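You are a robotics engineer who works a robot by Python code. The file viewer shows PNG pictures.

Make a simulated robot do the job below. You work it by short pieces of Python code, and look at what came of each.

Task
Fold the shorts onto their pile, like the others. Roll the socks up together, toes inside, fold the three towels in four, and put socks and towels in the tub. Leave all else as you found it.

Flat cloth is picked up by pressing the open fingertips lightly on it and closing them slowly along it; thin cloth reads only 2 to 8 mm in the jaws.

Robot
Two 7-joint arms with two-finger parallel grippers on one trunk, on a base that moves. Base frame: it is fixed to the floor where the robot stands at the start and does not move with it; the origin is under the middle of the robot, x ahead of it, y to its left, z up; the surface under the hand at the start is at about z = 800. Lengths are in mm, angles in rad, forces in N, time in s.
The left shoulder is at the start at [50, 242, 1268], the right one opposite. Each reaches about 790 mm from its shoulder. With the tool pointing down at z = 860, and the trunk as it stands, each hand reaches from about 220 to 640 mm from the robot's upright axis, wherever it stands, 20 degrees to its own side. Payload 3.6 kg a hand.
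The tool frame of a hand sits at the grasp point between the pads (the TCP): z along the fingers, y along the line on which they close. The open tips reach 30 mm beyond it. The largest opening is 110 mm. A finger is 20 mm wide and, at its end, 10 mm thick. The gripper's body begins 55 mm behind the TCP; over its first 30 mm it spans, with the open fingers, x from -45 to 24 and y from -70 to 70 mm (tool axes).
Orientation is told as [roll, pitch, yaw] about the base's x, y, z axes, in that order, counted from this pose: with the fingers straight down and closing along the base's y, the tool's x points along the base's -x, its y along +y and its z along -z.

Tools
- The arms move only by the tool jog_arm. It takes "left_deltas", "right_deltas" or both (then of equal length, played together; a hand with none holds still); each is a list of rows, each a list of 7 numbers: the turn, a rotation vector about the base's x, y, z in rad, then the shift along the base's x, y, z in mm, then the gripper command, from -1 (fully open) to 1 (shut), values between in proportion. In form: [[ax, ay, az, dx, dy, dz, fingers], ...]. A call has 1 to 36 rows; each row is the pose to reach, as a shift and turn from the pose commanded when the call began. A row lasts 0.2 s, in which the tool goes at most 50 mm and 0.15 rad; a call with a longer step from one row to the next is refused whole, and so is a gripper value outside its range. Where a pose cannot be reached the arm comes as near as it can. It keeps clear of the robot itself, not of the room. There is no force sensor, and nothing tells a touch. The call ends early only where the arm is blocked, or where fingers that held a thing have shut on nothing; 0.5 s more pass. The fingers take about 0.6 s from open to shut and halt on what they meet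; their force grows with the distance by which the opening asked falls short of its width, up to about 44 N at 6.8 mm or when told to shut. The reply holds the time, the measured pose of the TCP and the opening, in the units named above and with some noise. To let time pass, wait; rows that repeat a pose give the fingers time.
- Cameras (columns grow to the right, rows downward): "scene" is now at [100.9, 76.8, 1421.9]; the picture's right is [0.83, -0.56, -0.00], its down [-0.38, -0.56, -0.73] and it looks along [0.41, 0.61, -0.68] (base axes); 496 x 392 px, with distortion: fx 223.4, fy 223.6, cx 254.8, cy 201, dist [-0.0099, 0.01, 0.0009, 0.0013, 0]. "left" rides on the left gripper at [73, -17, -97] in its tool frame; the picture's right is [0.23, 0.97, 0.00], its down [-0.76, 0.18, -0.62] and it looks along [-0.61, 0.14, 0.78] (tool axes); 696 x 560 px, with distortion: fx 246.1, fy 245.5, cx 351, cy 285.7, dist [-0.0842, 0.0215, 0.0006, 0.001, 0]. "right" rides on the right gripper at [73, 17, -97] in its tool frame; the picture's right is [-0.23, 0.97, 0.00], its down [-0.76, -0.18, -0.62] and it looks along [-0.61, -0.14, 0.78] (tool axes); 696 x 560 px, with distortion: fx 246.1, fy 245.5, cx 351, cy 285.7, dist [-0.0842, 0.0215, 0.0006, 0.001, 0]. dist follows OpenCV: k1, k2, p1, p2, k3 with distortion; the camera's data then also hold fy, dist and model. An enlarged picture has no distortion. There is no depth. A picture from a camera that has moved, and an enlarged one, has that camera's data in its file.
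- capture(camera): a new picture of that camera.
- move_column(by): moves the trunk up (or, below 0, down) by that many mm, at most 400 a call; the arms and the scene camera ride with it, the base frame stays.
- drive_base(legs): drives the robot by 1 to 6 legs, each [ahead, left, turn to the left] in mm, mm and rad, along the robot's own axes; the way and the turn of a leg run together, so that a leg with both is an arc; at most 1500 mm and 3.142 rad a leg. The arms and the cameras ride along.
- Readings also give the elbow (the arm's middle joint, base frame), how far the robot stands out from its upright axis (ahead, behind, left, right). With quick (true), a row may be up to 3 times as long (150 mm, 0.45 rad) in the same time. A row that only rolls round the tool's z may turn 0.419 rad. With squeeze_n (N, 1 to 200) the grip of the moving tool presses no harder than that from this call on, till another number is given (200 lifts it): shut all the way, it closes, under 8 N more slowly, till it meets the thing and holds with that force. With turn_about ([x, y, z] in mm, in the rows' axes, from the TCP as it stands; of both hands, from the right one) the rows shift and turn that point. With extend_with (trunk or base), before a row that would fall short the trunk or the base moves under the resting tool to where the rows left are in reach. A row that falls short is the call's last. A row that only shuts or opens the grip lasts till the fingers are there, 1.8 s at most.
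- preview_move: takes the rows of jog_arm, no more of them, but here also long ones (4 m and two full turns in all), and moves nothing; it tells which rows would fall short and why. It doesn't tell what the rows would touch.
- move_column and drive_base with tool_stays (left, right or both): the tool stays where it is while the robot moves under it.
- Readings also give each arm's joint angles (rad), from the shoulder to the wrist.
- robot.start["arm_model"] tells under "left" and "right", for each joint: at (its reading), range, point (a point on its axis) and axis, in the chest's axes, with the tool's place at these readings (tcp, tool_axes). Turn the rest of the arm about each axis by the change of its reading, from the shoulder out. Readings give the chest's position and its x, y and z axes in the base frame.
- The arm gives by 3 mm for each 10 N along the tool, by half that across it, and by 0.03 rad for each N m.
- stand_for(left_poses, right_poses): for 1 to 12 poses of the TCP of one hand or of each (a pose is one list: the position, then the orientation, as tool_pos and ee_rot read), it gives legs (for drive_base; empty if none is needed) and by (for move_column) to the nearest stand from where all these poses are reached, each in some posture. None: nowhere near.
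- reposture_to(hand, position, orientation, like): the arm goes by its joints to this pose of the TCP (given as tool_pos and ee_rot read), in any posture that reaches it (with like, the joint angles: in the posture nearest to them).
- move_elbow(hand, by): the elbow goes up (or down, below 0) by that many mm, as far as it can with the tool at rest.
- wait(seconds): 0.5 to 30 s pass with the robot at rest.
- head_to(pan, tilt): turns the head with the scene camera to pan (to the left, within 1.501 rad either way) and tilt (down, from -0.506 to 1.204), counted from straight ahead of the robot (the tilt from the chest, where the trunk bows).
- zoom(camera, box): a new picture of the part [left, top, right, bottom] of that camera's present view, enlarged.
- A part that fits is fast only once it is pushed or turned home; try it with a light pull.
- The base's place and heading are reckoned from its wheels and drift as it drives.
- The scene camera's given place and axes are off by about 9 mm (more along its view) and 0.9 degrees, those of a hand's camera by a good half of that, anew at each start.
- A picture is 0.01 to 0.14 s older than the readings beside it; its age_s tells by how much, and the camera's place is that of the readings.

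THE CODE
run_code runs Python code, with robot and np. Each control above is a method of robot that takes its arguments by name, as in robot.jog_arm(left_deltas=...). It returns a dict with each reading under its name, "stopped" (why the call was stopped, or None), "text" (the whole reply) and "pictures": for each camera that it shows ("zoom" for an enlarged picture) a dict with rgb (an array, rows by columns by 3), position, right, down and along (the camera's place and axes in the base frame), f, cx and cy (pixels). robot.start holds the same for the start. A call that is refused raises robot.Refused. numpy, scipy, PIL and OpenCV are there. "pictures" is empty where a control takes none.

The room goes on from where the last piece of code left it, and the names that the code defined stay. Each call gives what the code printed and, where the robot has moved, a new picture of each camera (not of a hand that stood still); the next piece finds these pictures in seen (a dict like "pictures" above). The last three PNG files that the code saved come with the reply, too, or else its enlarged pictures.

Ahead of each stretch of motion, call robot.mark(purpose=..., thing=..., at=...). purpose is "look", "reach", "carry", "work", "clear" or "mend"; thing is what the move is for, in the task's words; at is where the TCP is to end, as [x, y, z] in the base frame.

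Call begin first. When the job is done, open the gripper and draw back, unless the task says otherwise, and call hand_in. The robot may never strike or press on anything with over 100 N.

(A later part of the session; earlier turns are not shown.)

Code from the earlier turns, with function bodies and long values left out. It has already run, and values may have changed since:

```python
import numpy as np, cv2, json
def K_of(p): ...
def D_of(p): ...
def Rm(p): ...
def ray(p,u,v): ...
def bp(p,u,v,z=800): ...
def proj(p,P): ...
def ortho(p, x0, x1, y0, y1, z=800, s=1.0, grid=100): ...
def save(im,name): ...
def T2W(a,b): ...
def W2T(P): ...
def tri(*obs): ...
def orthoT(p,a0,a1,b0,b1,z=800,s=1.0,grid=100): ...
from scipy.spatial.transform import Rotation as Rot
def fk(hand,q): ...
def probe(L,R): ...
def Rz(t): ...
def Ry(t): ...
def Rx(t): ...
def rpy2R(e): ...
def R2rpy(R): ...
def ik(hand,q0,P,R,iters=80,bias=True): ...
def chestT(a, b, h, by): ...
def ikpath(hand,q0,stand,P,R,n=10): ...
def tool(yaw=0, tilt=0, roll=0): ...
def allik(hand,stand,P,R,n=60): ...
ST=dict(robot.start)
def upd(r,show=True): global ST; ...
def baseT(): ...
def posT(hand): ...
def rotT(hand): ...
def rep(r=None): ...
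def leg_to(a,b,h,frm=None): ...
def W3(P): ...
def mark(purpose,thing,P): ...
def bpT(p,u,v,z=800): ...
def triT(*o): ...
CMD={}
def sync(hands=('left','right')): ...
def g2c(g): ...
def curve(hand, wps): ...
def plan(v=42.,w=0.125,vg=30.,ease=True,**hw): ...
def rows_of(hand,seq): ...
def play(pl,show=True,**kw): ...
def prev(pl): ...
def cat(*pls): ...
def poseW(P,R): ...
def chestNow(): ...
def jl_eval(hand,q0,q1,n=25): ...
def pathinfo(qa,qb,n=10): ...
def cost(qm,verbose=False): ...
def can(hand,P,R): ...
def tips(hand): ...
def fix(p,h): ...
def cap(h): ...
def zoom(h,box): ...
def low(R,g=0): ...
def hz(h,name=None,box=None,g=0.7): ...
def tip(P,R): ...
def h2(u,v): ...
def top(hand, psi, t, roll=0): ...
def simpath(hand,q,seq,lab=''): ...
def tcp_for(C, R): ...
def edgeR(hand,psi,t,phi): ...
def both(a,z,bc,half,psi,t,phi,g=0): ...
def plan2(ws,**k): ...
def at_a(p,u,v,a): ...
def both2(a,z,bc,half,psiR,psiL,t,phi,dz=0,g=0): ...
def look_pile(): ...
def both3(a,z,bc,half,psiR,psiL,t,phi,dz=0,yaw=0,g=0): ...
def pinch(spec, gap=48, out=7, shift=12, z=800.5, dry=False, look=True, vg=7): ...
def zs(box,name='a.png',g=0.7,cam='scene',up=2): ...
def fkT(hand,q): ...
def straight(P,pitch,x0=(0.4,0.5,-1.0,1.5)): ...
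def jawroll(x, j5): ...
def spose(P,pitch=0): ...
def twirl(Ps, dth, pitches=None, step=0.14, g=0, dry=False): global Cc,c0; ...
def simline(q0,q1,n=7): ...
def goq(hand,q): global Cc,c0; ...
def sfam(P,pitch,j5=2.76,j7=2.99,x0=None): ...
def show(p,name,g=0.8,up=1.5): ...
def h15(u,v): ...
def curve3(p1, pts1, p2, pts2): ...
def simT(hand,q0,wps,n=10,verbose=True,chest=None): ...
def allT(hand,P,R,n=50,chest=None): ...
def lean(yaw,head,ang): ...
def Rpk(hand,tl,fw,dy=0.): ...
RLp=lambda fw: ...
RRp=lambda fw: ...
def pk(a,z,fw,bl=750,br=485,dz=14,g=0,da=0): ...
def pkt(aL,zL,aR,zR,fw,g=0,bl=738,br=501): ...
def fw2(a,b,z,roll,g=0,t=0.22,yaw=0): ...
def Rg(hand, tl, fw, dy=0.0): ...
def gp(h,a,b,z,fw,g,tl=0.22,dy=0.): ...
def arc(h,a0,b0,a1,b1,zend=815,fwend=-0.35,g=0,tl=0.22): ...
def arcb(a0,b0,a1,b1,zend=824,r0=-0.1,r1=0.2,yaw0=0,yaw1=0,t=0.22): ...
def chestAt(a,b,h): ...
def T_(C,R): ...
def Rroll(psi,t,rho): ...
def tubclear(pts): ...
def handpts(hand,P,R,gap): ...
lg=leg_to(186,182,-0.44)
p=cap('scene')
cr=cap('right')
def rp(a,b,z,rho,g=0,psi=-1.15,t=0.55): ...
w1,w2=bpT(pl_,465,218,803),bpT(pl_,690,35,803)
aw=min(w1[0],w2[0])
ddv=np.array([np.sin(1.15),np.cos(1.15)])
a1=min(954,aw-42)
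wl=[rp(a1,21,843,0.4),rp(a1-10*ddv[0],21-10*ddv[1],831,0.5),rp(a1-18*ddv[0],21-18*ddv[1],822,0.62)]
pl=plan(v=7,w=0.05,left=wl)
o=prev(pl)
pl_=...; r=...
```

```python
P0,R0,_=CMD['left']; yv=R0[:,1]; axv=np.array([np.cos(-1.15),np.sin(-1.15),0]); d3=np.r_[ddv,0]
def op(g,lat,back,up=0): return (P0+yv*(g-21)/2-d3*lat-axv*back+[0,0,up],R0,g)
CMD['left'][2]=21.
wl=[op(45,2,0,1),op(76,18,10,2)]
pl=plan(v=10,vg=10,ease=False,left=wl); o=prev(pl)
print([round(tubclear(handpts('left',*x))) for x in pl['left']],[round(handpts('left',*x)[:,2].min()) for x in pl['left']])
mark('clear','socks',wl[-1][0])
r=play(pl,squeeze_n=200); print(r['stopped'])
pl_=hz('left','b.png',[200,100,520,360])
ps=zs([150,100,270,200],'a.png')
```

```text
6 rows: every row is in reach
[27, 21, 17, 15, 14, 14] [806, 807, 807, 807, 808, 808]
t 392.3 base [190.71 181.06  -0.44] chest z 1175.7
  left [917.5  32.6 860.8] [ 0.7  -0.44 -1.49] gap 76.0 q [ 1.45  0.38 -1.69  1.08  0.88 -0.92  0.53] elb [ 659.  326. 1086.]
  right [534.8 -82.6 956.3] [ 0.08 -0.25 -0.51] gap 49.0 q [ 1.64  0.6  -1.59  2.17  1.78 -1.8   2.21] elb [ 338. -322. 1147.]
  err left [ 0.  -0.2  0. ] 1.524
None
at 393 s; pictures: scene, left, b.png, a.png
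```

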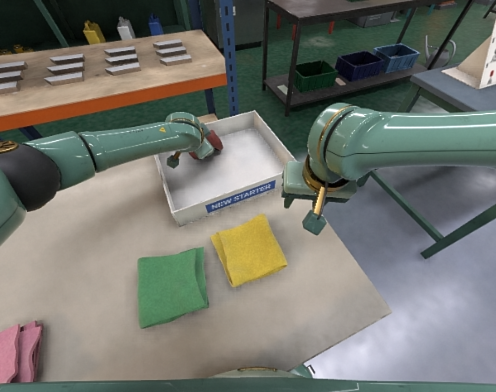

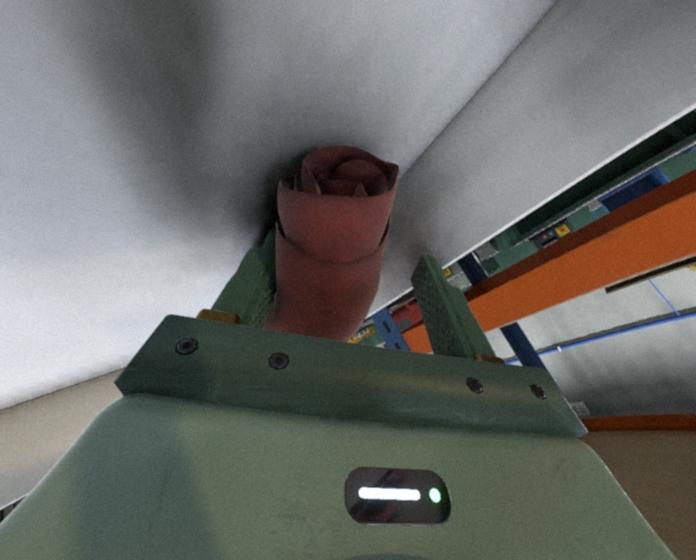

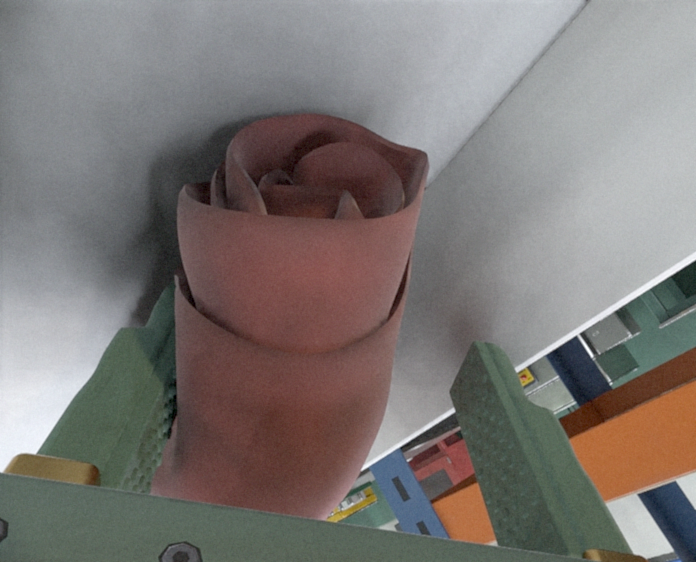

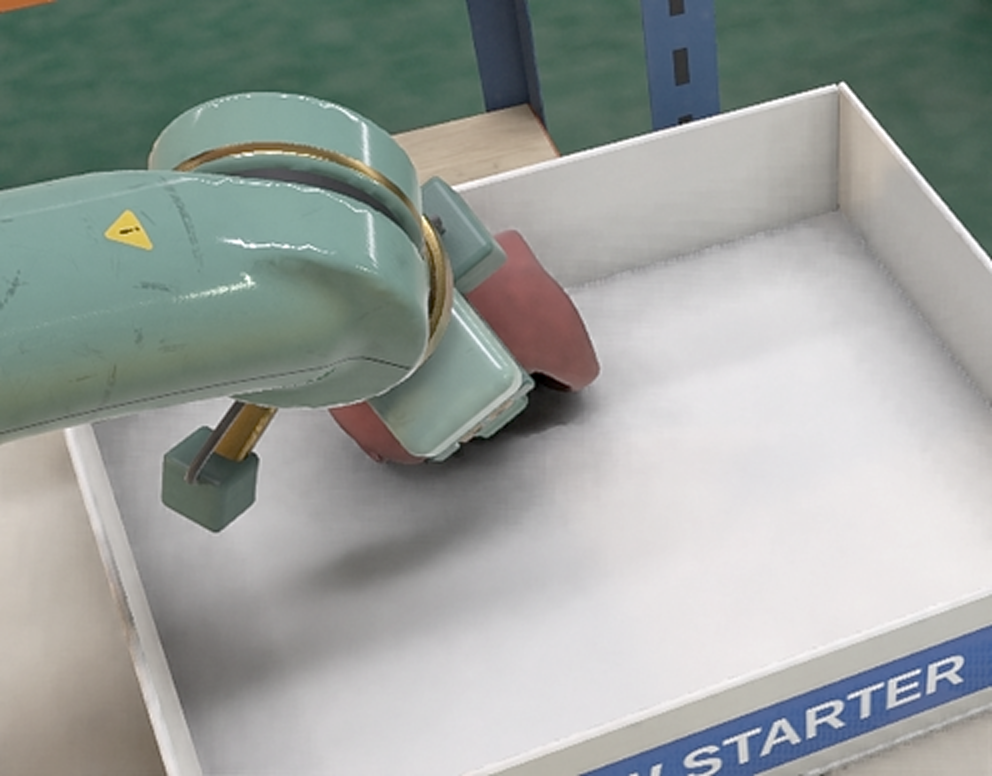

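```python
import types
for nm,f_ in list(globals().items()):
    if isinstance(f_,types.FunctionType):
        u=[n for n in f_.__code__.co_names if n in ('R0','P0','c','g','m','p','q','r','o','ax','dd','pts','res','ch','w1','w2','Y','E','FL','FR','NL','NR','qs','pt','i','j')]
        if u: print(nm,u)
Rrel=R0.copy(); Prel=P0.copy()
R0=np.diag([-1.,1,-1])
print(np.round(rotT('left')-CMD['left'][1],3))
p=cap('scene'); pt=zs([140,100,310,235],'a.png')
```

```text
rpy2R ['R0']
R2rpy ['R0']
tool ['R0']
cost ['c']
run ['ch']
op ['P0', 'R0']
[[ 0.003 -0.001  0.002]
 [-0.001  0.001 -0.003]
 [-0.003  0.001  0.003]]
at 394 s; pictures: a.png
```

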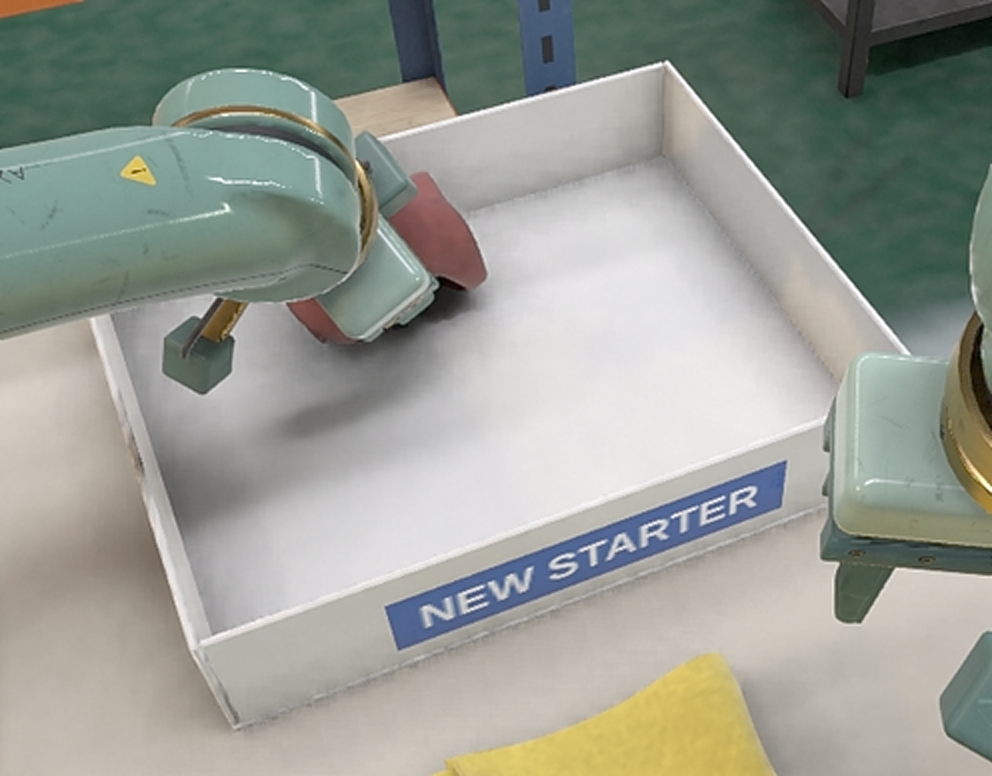

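```python
print('NL',bpT(pt,*h2(198,647),872),'was 698.7 175.1 | FR',bpT(pt,*h2(667,62),872),'was 972.1 -179.6')
cr=cap('right'); show(cr,'b.png',up=1.5)
pl_=hz('left','c.png',[180,120,380,330])
```

```text
NL [671.9 167.4 872. ] was 698.7 175.1 | FR [ 963.7 -178.   872. ] was 972.1 -179.6
at 394 s; pictures: b.png, c.png
```

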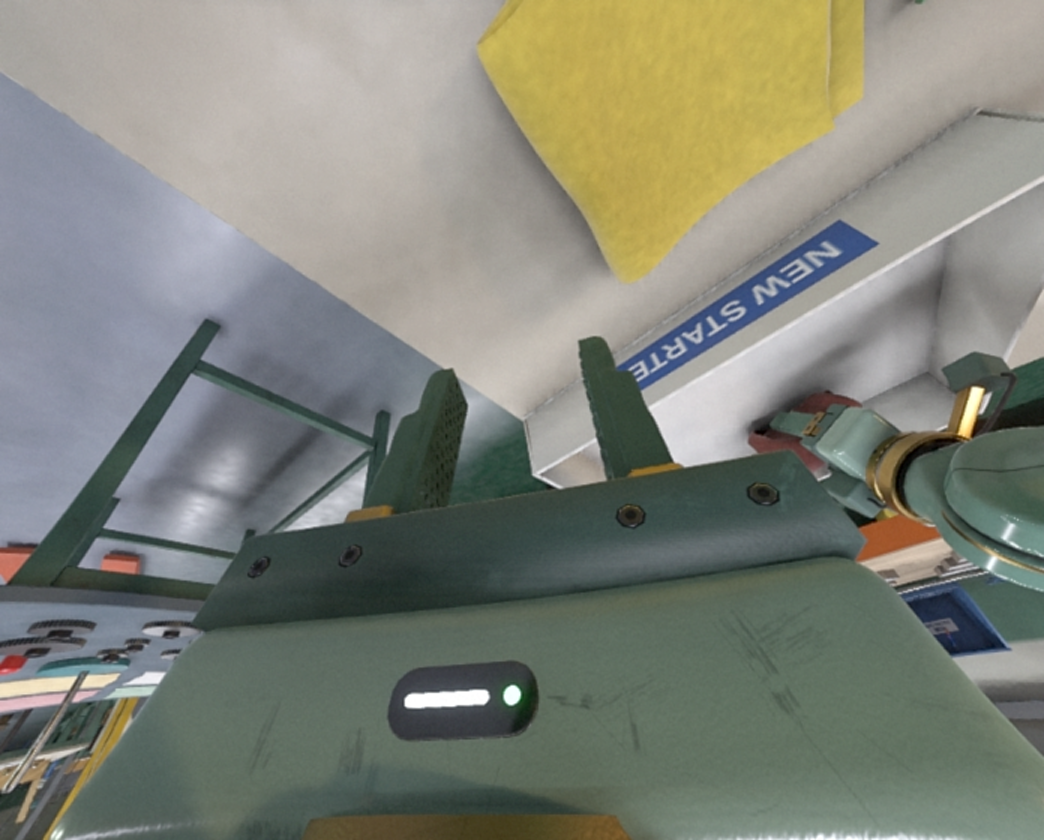

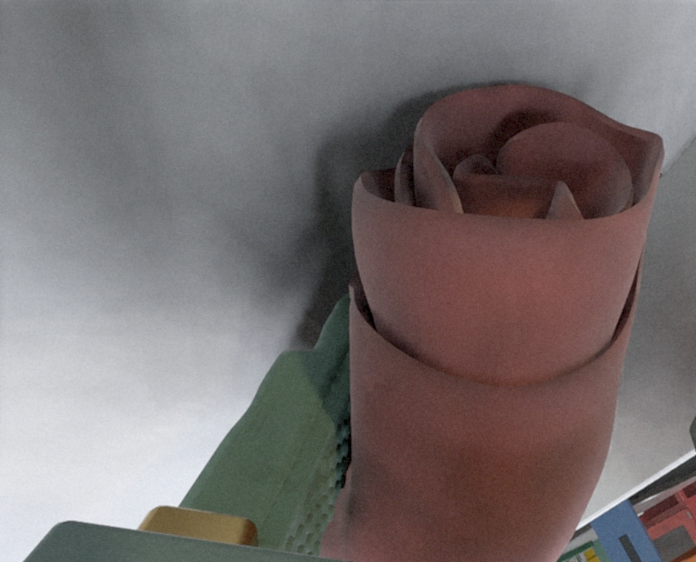

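```python
TUB={'c':np.array([828.,-3.]),'h':0.025}
def tubclear(pts):
    cc,hh=TUB['c'],TUB['h']; d_=(pts[:,:2]-cc)@Rz(hh)[:2,:2]; z=pts[:,2]
    ins=np.minimum(140-np.abs(d_[:,0]),170-np.abs(d_[:,1]))
    d=np.where(ins>0,ins,np.maximum(0,-ins-8))
    return np.hypot(d,np.maximum(0,z-872)).min()
Pc,Rc,_=CMD['left']; Pc=Pc.copy(); Rc=Rc.copy(); yv=Rc[:,1].copy()
wl=[(Pc+[0,0,3],Rc,76),(Pc+yv*9-d3*24+[0,0,4],Rc,94),(Pc+yv*9-d3*40-axv*12+[0,0,30],Rc,96),(Pc+yv*9-d3*60-axv*25+[0,0,85],Rroll(-1.1,0.5,0.5),96)]
pl=plan(v=14,vg=10,left=wl); o=prev(pl)
print([round(tubclear(handpts('left',*x))) for x in pl['left']],[round(handpts('left',*x)[:,2].min()) for x in pl['left']])
mark('clear','socks',wl[-1][0])
r=play(pl); print(r['stopped'])
pl_=hz('left','b.png',[200,100,520,360])
pt=zs([140,100,310,235],'a.png')
```

```text
10 rows: every row is in reach
[0, 3, 13, 26, 39, 51, 63, 75, 87, 92] [812, 811, 816, 826, 837, 850, 863, 876, 890, 896]
t 396.6 base [190.68 180.96  -0.44] chest z 1175.3
  left [859.5  33.8 950.8] [ 0.56 -0.44 -1.36] gap 94.8 q [ 1.6   0.49 -1.61  1.45  1.2  -1.35  0.74] elb [ 671.  357. 1134.]
  right [534.9 -82.7 956.1] [ 0.08 -0.25 -0.51] gap 49.0 q [ 1.64  0.6  -1.59  2.17  1.78 -1.8   2.21] elb [ 339. -323. 1147.]
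  err left [ 0.2 -0.4 -0.2] 0.002
None
at 397 s; pictures: scene, left, b.png, a.png
```

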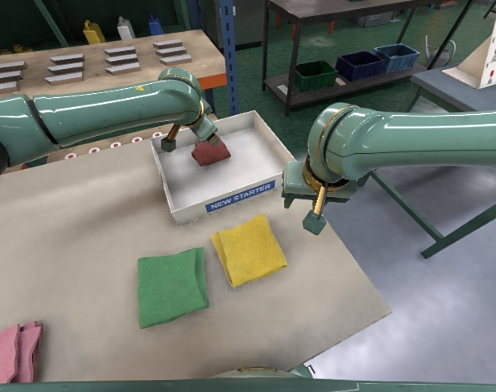

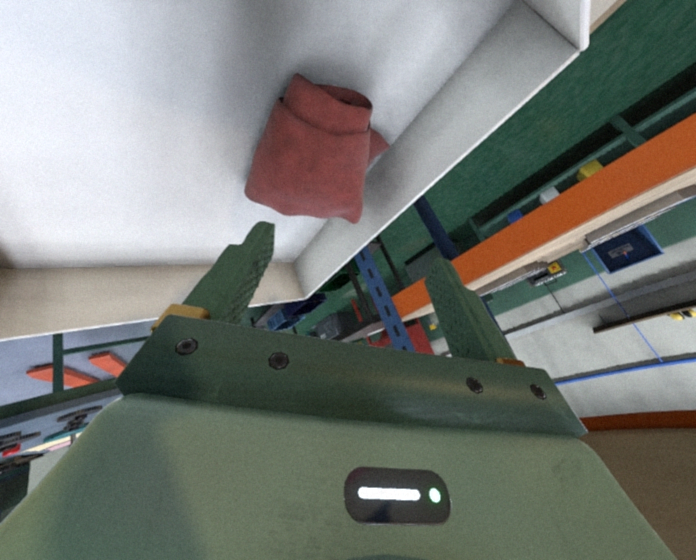

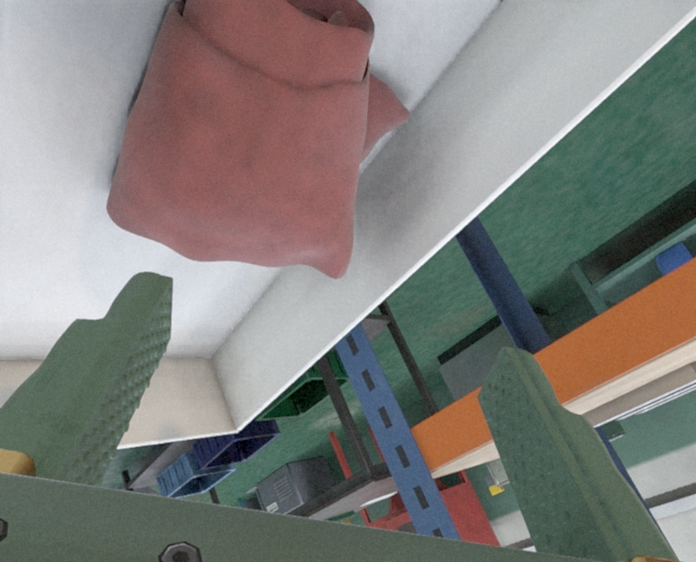

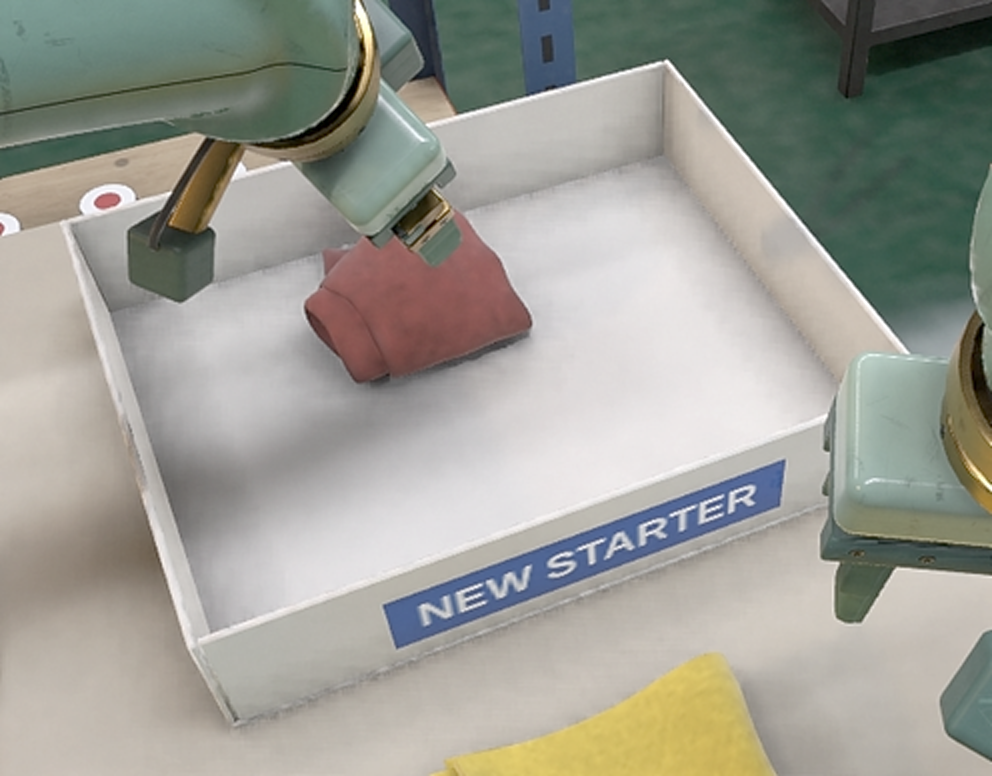

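```python
print('roll front',bpT(pt,*h2(360,380),806),bpT(pt,*h2(530,330),806))
lg=leg_to(178,182,-0.24); print(lg)
mark('reach','yellow towel',[535,-25,832])
r=robot.drive_base(legs=[lg]); upd(r); sync(); print(r['stopped'])
p=cap('scene'); ps=zs([150,195,340,315],'a.png'); pt=zs([180,100,340,220],'b.png')
```

```text
roll front [856.7  56.2 806. ] [853.9 -41.8 806. ]
[-12.325750179158854, -3.2368349803218575, 0.19699999999999995]
t 398.2 base [180.2  180.11  -0.23] chest z 1175.2
  left [863.2 169.1 950.5] [ 0.56 -0.44 -1.16] gap 94.8 q [ 1.6   0.49 -1.61  1.45  1.2  -1.35  0.74] elb [ 616.  449. 1134.]
  right [568.2  -9.1 955.8] [ 0.08 -0.25 -0.31] gap 49.0 q [ 1.64  0.6  -1.59  2.17  1.78 -1.8   2.21] elb [ 423. -282. 1147.]
None
at 398 s; pictures: scene, right, left, a.png, b.png
```

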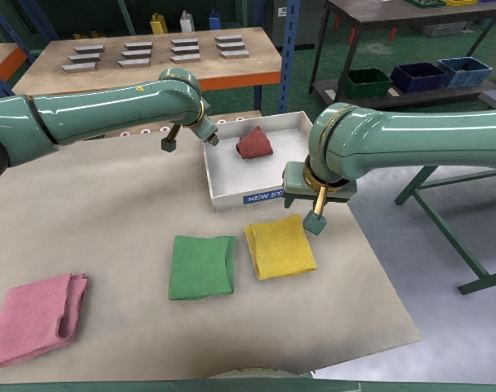

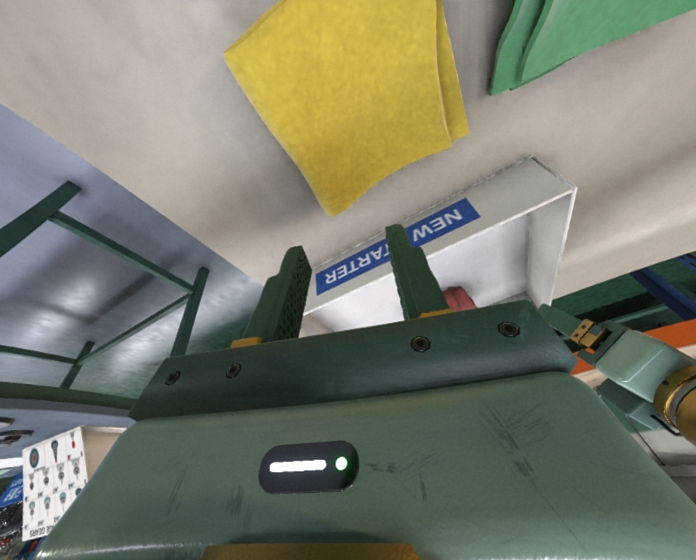

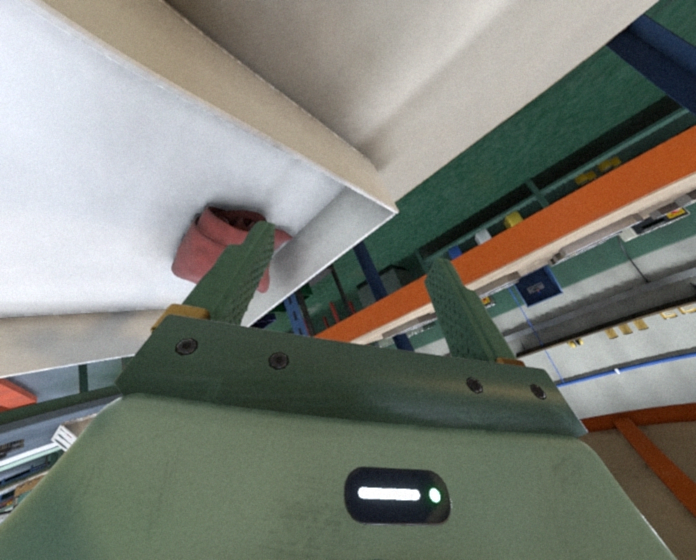

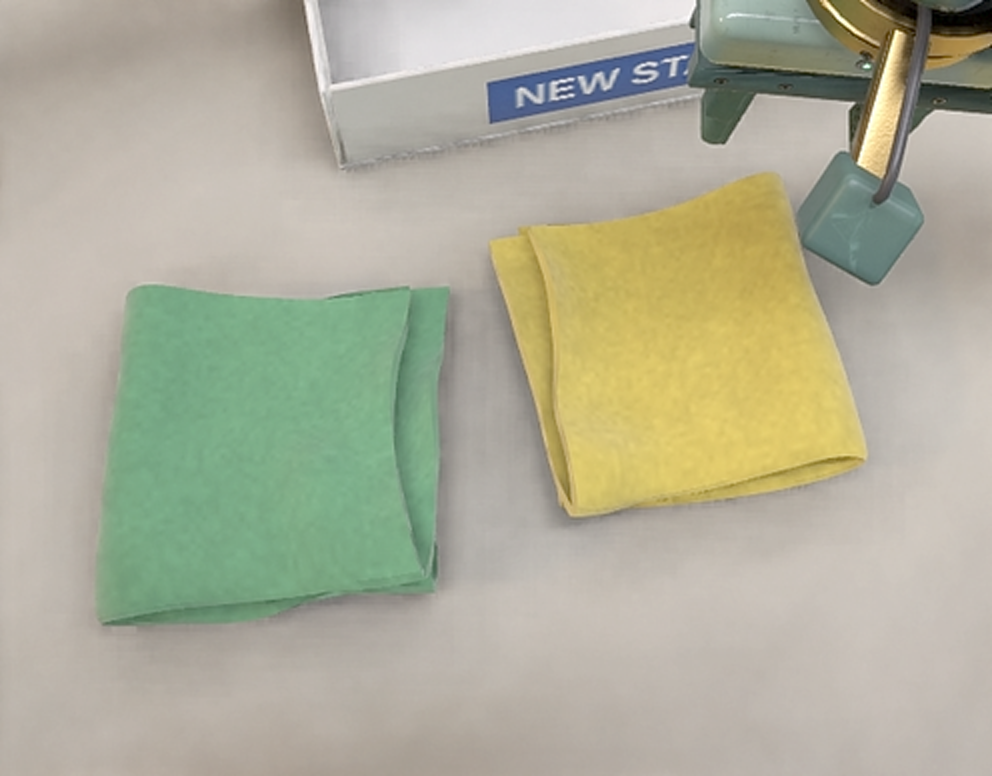

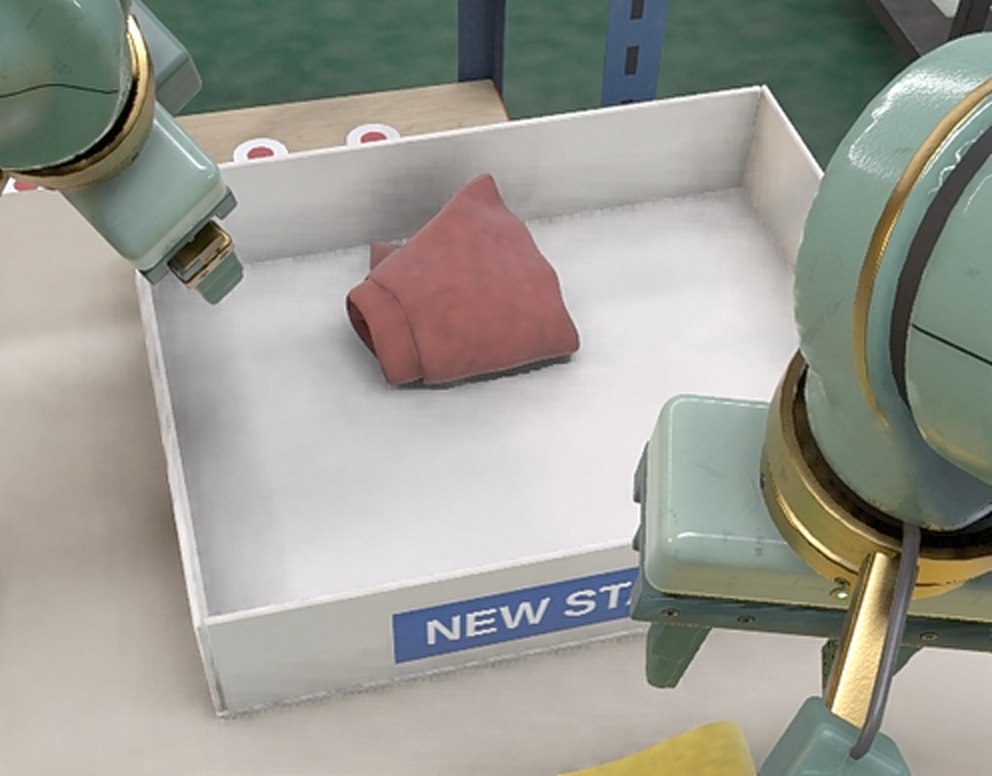

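```python
pl_=hz('left','a.png',[160,185,300,300])
cr=cap('right')
print('yellow spine',bpT(cr,224,53,810),bpT(cr,280,125,812),bpT(cr,331,214,818),'| scene',bpT(ps,*h2(866,460),810),bpT(ps,*h2(778,178),820))
print('yellow free',bpT(cr,469,134,808),bpT(ps,*h2(570,514),815))
print('green spine',bpT(ps,*h2(100,620),810),bpT(ps,*h2(110,450),812),bpT(ps,*h2(128,295),820))
print('tub NL',bpT(cr,531,155,800),bpT(pt,*h2(218,715),800),'rim',bpT(pt,*h2(203,622),872),'FR',bpT(pt,*h2(763,87),872), 'front',bpT(cr,320,272,800))
print('roll',[np.round(bpT(pt,*h2(*uv),z)) for uv,z in (((390,385),806),((578,348),808),((487,175),850),((350,300),830),((371,243),805))])
```

```text
yellow spine [472.9 -27.9 810. ] [526.3 -26.  812. ] [617.4 -36.9 818. ] | scene [468.  -29.3 810. ] [607.1 -38.3 820. ]
yellow free [621. 112. 808.] [474.5 101.1 815. ]
green spine [479.7 293.6 810. ] [548.6 287.6 812. ] [617.6 275.6 820. ]
tub NL [684.  173.7 800. ] [677.8 172.1 800. ] rim [673.9 168.  872. ] FR [ 963.7 -175.1  872. ] front [ 700.7 -107.9  800. ]
roll [array([854.,  58., 806.]), array([856., -43., 808.]), array([953., -18., 850.]), array([895.,  70., 830.]), array([969.,  46., 805.])]
at 398 s; pictures: a.png
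```

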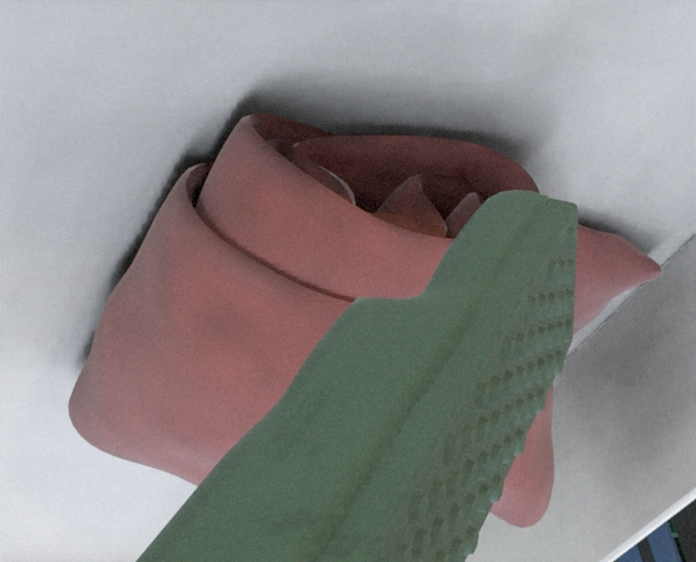

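```python
RY=tool(-0.06,0.28,0.18); RP=tool(0.1,0.15,-0.18)
wr=[(tcp_for(np.array([540,-16,865.]),RY),RY,42)]
wl=[(np.array([740,380,970.]),lean(-0.6,-0.5,0.35),60),(np.array([580,570,945.]),lean(-0.05,-0.3,0.2),44),(tcp_for(np.array([512,600,862.]),RP),RP,42)]
qL=np.array(ST['left_joint angles']); simT('left',qL,[w[:2] for w in wl])
pl=plan(v=42,w=0.125,left=wl,right=wr); o=prev(pl)
if 'every row' in o['text']:
    mark('reach','yellow towel, pink towel',wr[-1][0])
    r=play(pl)
    pr_=hz('right','a.png',[200,40,560,330]); pl_=hz('left','b.png',[140,40,500,330])
```

```text
left [740. 380. 970.] q [ 1.56  1.21 -1.45  1.99  1.76 -1.49  0.88] err 0.0 elb [ 507.  641. 1153.] wr [ 683.  411. 1148.]
left [580. 570. 945.] q [ 1.38  1.96 -1.48  2.29  1.82 -1.32  0.93] err 0.0 elb [ 296.  710. 1207.] wr [ 544.  581. 1131.]
left [517. 606. 893.] q [ 1.29  2.14 -1.71  2.25  1.8  -0.95  0.67] err 0.1 elb [ 248.  701. 1230.] wr [ 485.  637. 1077.]
Traceback (most recent call last):
  File "code187", line 5, in <module>
    pl=plan(v=42,w=0.125,left=wl,right=wr); o=prev(pl)
  File "code14", line 23, in plan
    seg[i]=max(seg[i],np.linalg.norm(Ps[i+1]-Ps[i])/v,np.linalg.norm(Rot.from_matrix(Rs[i+1]@Rs[i].T).as_rotvec())/w,abs(Gs[i+1]-Gs[i])/vg,0.05)
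                                     ~~^^^^^
IndexError: index 2 is out of bounds for axis 0 with size 2
at 398 s; pictures: none, as the robot has not moved
```

```python
def padto(hand,w,n):
    Pa,Ra,ga=CMD[hand]; Pb,Rb,gb=w; rv=Rot.from_matrix(Rb@Ra.T).as_rotvec()
    return [(Pa+(Pb-Pa)*s,Rot.from_rotvec(rv*s).as_matrix()@Ra,ga+(gb-ga)*s) for s in np.linspace(0,1,n+1)[1:]]
pl=plan(v=42,w=0.125,left=wl,right=padto('right',wr[0],3)); o=prev(pl)
if 'every row' in o['text']:
    mark('reach','yellow towel, pink towel',wr[-1][0])
    r=play(pl)
    pr_=hz('right','a.png',[200,40,560,330]); pl_=hz('left','b.png',[140,40,500,330])
```

```text
15 rows: every row is in reach
t 401.7 base [180.23 180.21  -0.23] chest z 1174.3
  left [516.  606.4 892.9] [-0.18 -0.15  0.13] gap 41.8 q [ 1.63  2.18 -1.87  2.26  1.81 -1.21  0.74] elb [ 220.  700. 1179.]
  right [540.7 -21.8 896.5] [ 0.19 -0.27 -0.12] gap 42.9 q [ 1.39  0.77 -1.56  2.27  1.47 -1.57  1.84] elb [ 371. -316. 1091.]
  err left [-0.8  0.3  0.2] 0.004
  err right [-0.3 -0.1  0.4] 0.006
at 402 s; pictures: scene, right, left, a.png, b.png
```

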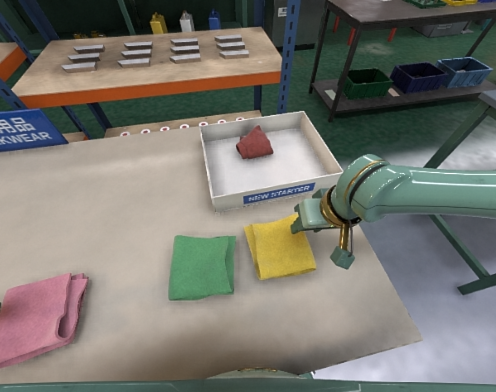

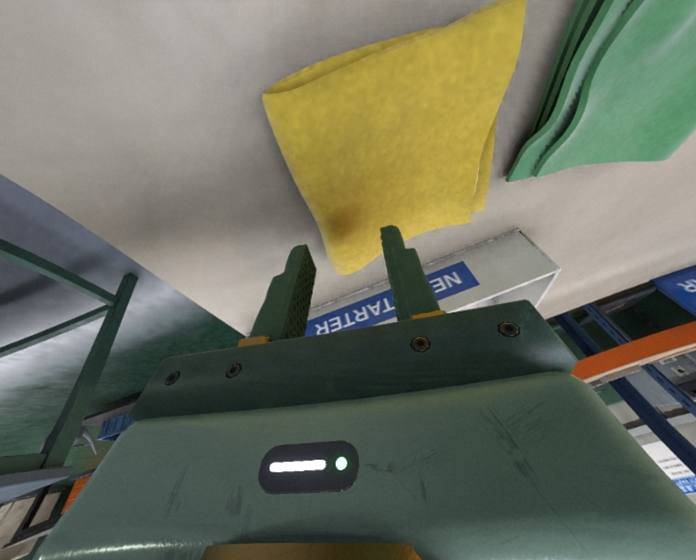

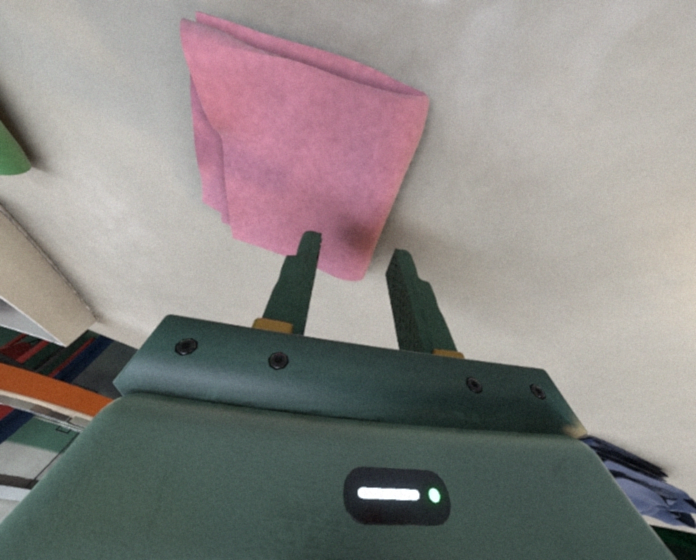

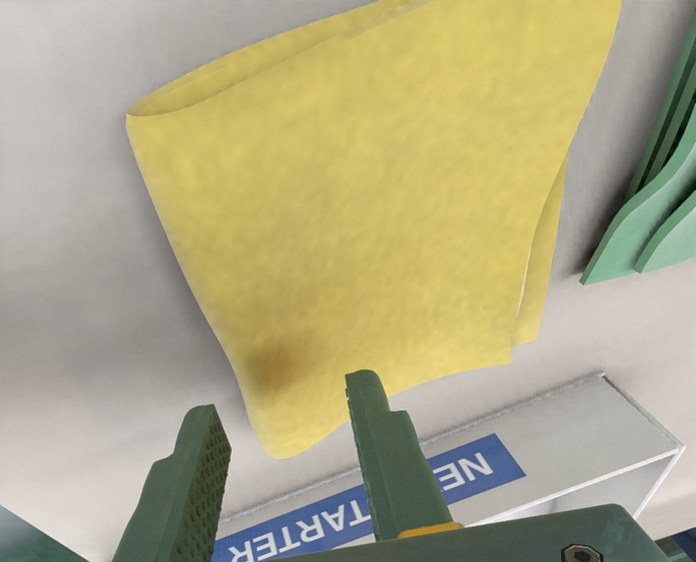

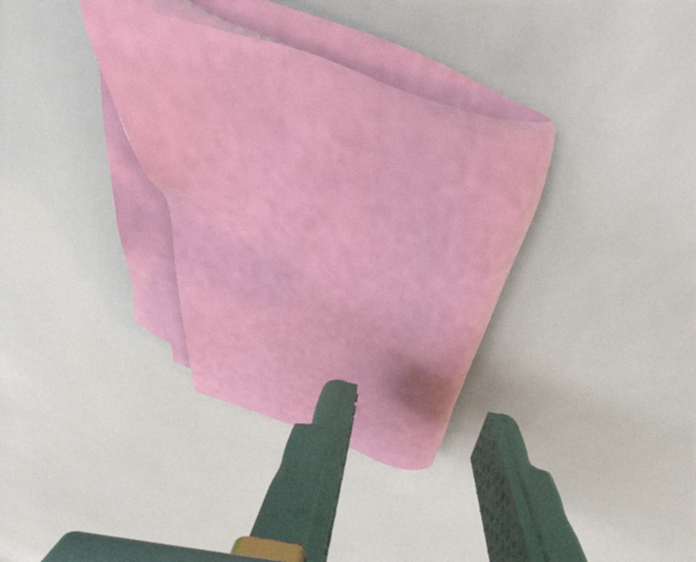

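```python
for uv,z in (((126,116),808),((180,255),810),((228,360),812),((265,452),818)): print('Y',bpT(pr_,*uv,z))
for uv,z in (((555,125),808),((510,265),810),((470,365),812),((432,465),816)): print('P',bpT(pl_,*uv,z))
sY=bpT(pr_,228,360,812)
mark('reach','yellow towel',[543,-5,835])
r=pinch({'right':(np.array([543.,sY[1]]),np.array([0.06,1.]),RY)},gap=44,out=8,shift=15,z=803.5)
```

```text
Y [474.7 -27.3 808. ]
Y [514.2 -31.6 810. ]
Y [561.2 -33.7 812. ]
Y [619.9 -38.3 818. ]
P [441.6 605.6 808. ]
P [480.8 611.9 810. ]
P [522.  615.5 812. ]
P [579.8 621.2 816. ]
5 rows: every row is in reach
t 403.0 base [180.23 180.21  -0.23] chest z 1174.8
  left [516.2 606.5 892.9] [-0.18 -0.15  0.13] gap 41.8 q [ 1.63  2.18 -1.88  2.26  1.81 -1.21  0.74] elb [ 221.  700. 1179.]
  right [544.8 -25.1 838.2] [ 0.19 -0.28 -0.12] gap 42.9 q [ 1.25  0.76 -1.59  2.16  1.28 -1.46  1.75] elb [ 359. -310. 1057.]
  err right [0.  0.3 3.6] 0.006
t 404.6 base [180.23 180.21  -0.23] chest z 1174.6
  left [515.8 606.4 893. ] [-0.18 -0.15  0.13] gap 41.8 q [ 1.63  2.18 -1.87  2.26  1.81 -1.21  0.74] elb [ 221.  700. 1179.]
  right [545.7 -12.2 841.5] [ 0.19 -0.28 -0.11] gap 10.7 q [ 1.25  0.72 -1.59  2.16  1.29 -1.49  1.79] elb [ 369. -302. 1055.]
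  err right [ 0.  -1.8  6.4] 0.004
at 405 s; pictures: scene, right, right_z.png
```

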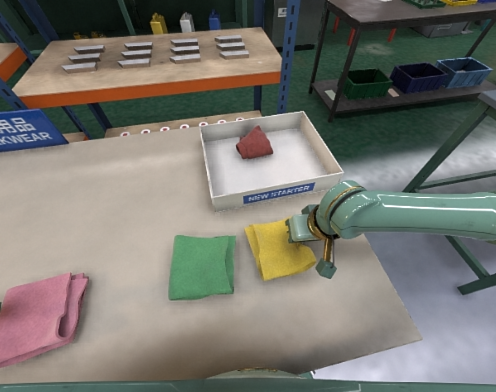

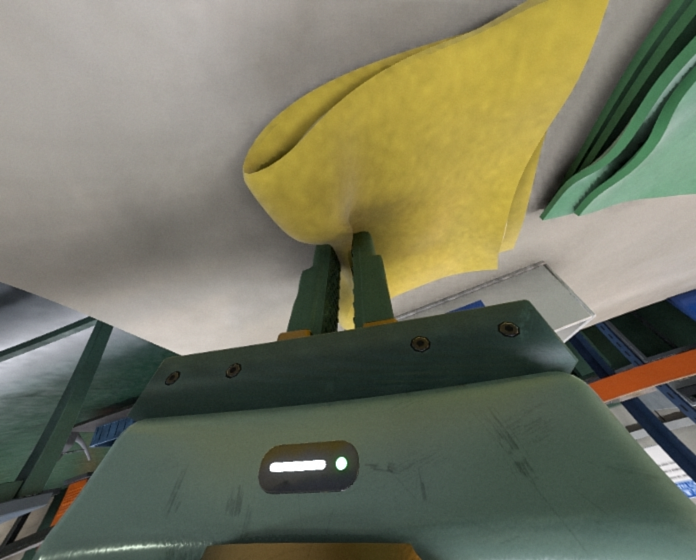

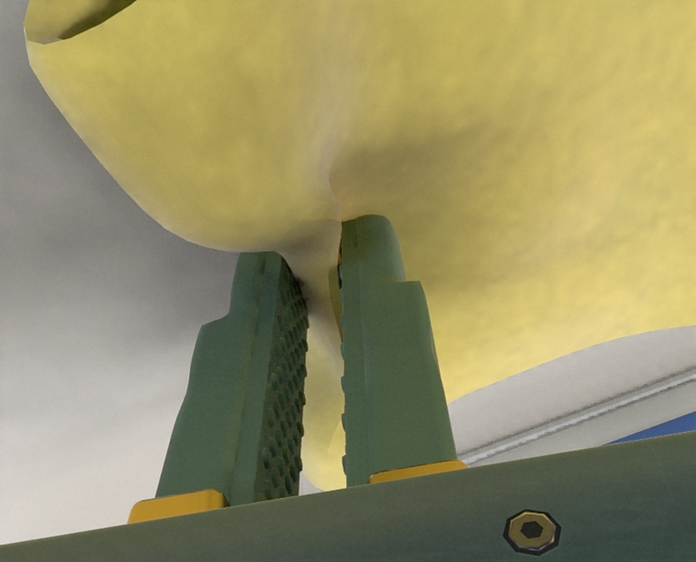

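```python
def fy(a,b,z,roll,g=0,yaw=-0.06,t=0.28): return fw2(a,b,z,roll,g,t,yaw)
wr=[fy(544,2,850,0.18),fy(548,25,915,0.15),fy(590,10,1010,0.15,yaw=0.0)]
pl=plan(v=22,w=0.08,right=wr); o=prev(pl)
mark('carry','yellow towel',[770,-130,840])
r=play(pl); print(r['stopped'])
pr_=hz('right','a.png',[200,40,560,330]); ps=zs([230,110,400,260],'b.png')
```

```text
12 rows: every row is in reach
t 407.5 base [180.23 180.21  -0.23] chest z 1174.5
  left [516.6 606.5 892.8] [-0.18 -0.15  0.13] gap 41.8 q [ 1.63  2.18 -1.87  2.26  1.81 -1.21  0.74] elb [ 221.  700. 1179.]
  right [ 591.    6. 1042.] [ 0.16 -0.27 -0.05] gap 8.1 q [ 1.76  0.61 -1.42  2.09  2.   -1.78  1.83] elb [ 422. -284. 1183.]
  err right [-0.3  0.7  0.8] 0.004
None
at 408 s; pictures: scene, right, a.png, b.png
```

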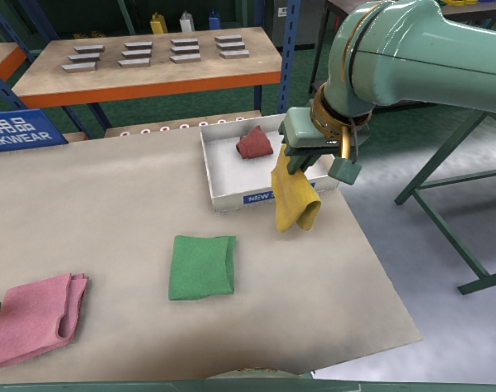

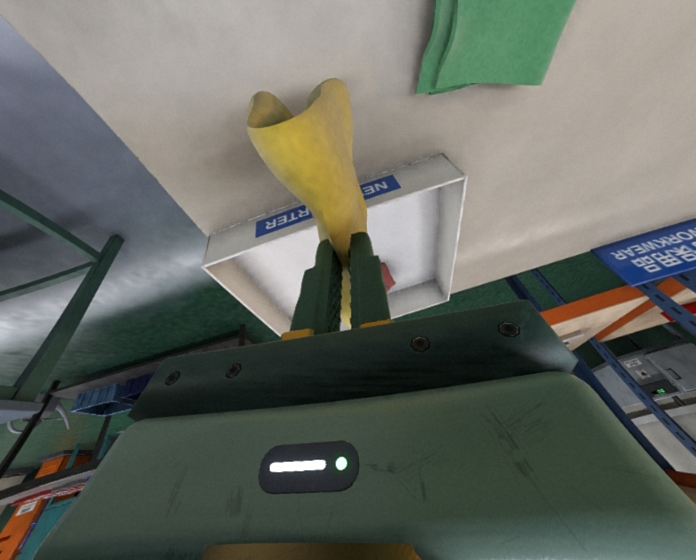

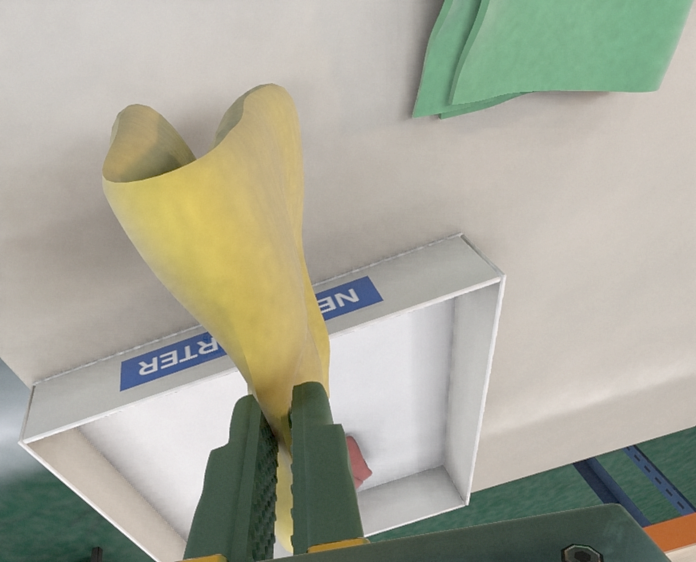

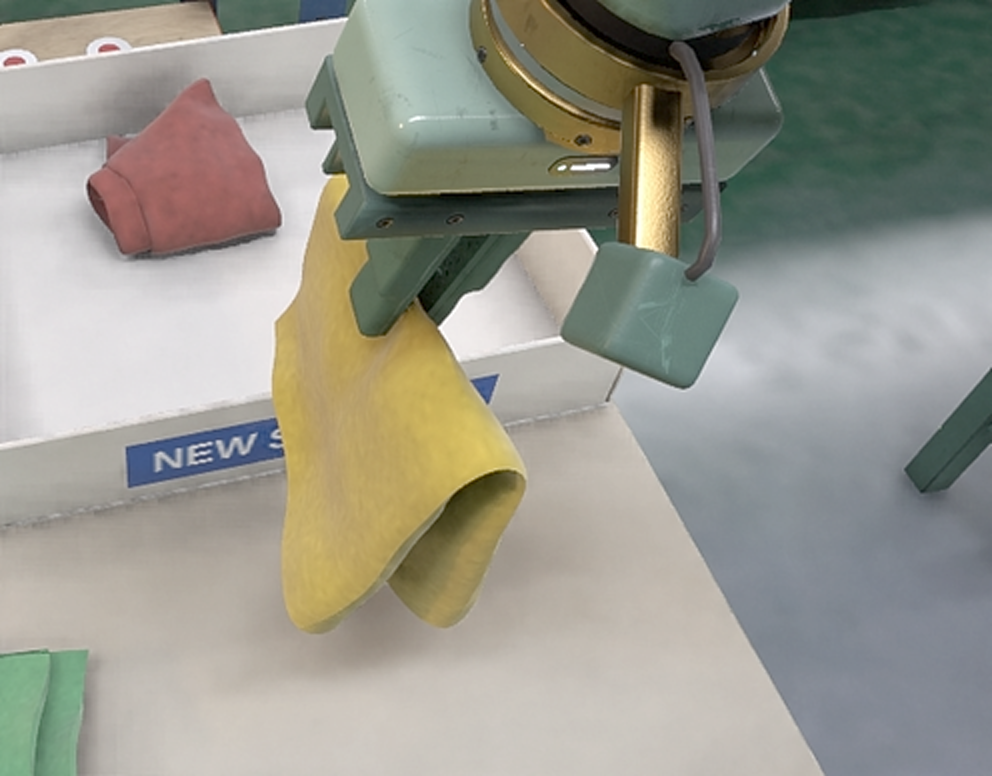

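```python
print('low corners',triT((ps,*h2(445,626)),(pr_,135,105)),triT((ps,*h2(315,632)),(pr_,270,85)),triT((ps,*h2(523,472)),(pr_,105,178)))
NRr,NLr,FLr=bpT(pr_,21,444,872),bpT(pr_,505,275,872),bpT(pr_,467,506,872); print(NRr,NLr,FLr,'bottom',bpT(pr_,33,386,800),bpT(pr_,462,235,800))
print('floor FL',bpT(pr_,445,466,804))
```

```text
low corners (array([536.1, -13.5, 875.2]), array([2.9, 2.9])) (array([542.2,  42.3, 885.1]), array([3.1, 3.1])) (array([ 522.7,  -10.9, 1004.6]), array([1.9, 1.9]))
[ 687.2 -180.6  872. ] [680.2 172.2 872. ] [982.4 176.4 872. ] bottom [ 691.7 -186.3  800. ] [686.8 176.2 800. ]
floor FL [988.7 178.5 804. ]
at 408 s; pictures: none, as the robot has not moved
```

```python
TUB={'c':np.array([836.,-2.]),'h':0.015}
wr=[fy(660,25,1032,0.2,yaw=0.01),fy(772,40,1025,0.25,yaw=0.01),fy(772,42,950,0.3,yaw=0.01),fy(773,12,926,0.35,yaw=0.01),fy(774,-40,886,0.35,yaw=0.01),fy(775,-92,848,0.25,yaw=0.01),fy(775,-128,820,0.1,yaw=0.01)]
pl=plan(v=24,w=0.08,right=wr); o=prev(pl)
print([round(tubclear(handpts('right',x[0],x[1],10))) for x in pl['right']])
if 'every row' in o['text']:
    r=play(pl); print(r['stopped'])
    pr_=hz('right','a.png',[200,20,620,360]); ps=zs([200,105,350,215],'b.png')
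```

```text
21 rows: every row is in reach
[161, 162, 161, 158, 156, 157, 161, 167, 154, 134, 115, 100, 93, 86, 81, 75, 56, 41, 31, 25, 19]
t 415.2 base [180.23 180.21  -0.23] chest z 1175.2
  left [516.3 607.  892.6] [-0.18 -0.15  0.13] gap 41.8 q [ 1.63  2.18 -1.88  2.26  1.8  -1.2   0.74] elb [ 221.  701. 1179.]
  right [ 776.  -130.4  854.2] [ 0.11 -0.28 -0.02] gap 8.1 q [ 1.34  0.39 -1.27  1.02  1.6  -1.42  0.77] elb [ 445. -225. 1066.]
  err right [-0.3  0.8  2.8] 0.006
None
at 415 s; pictures: scene, right, a.png, b.png
```

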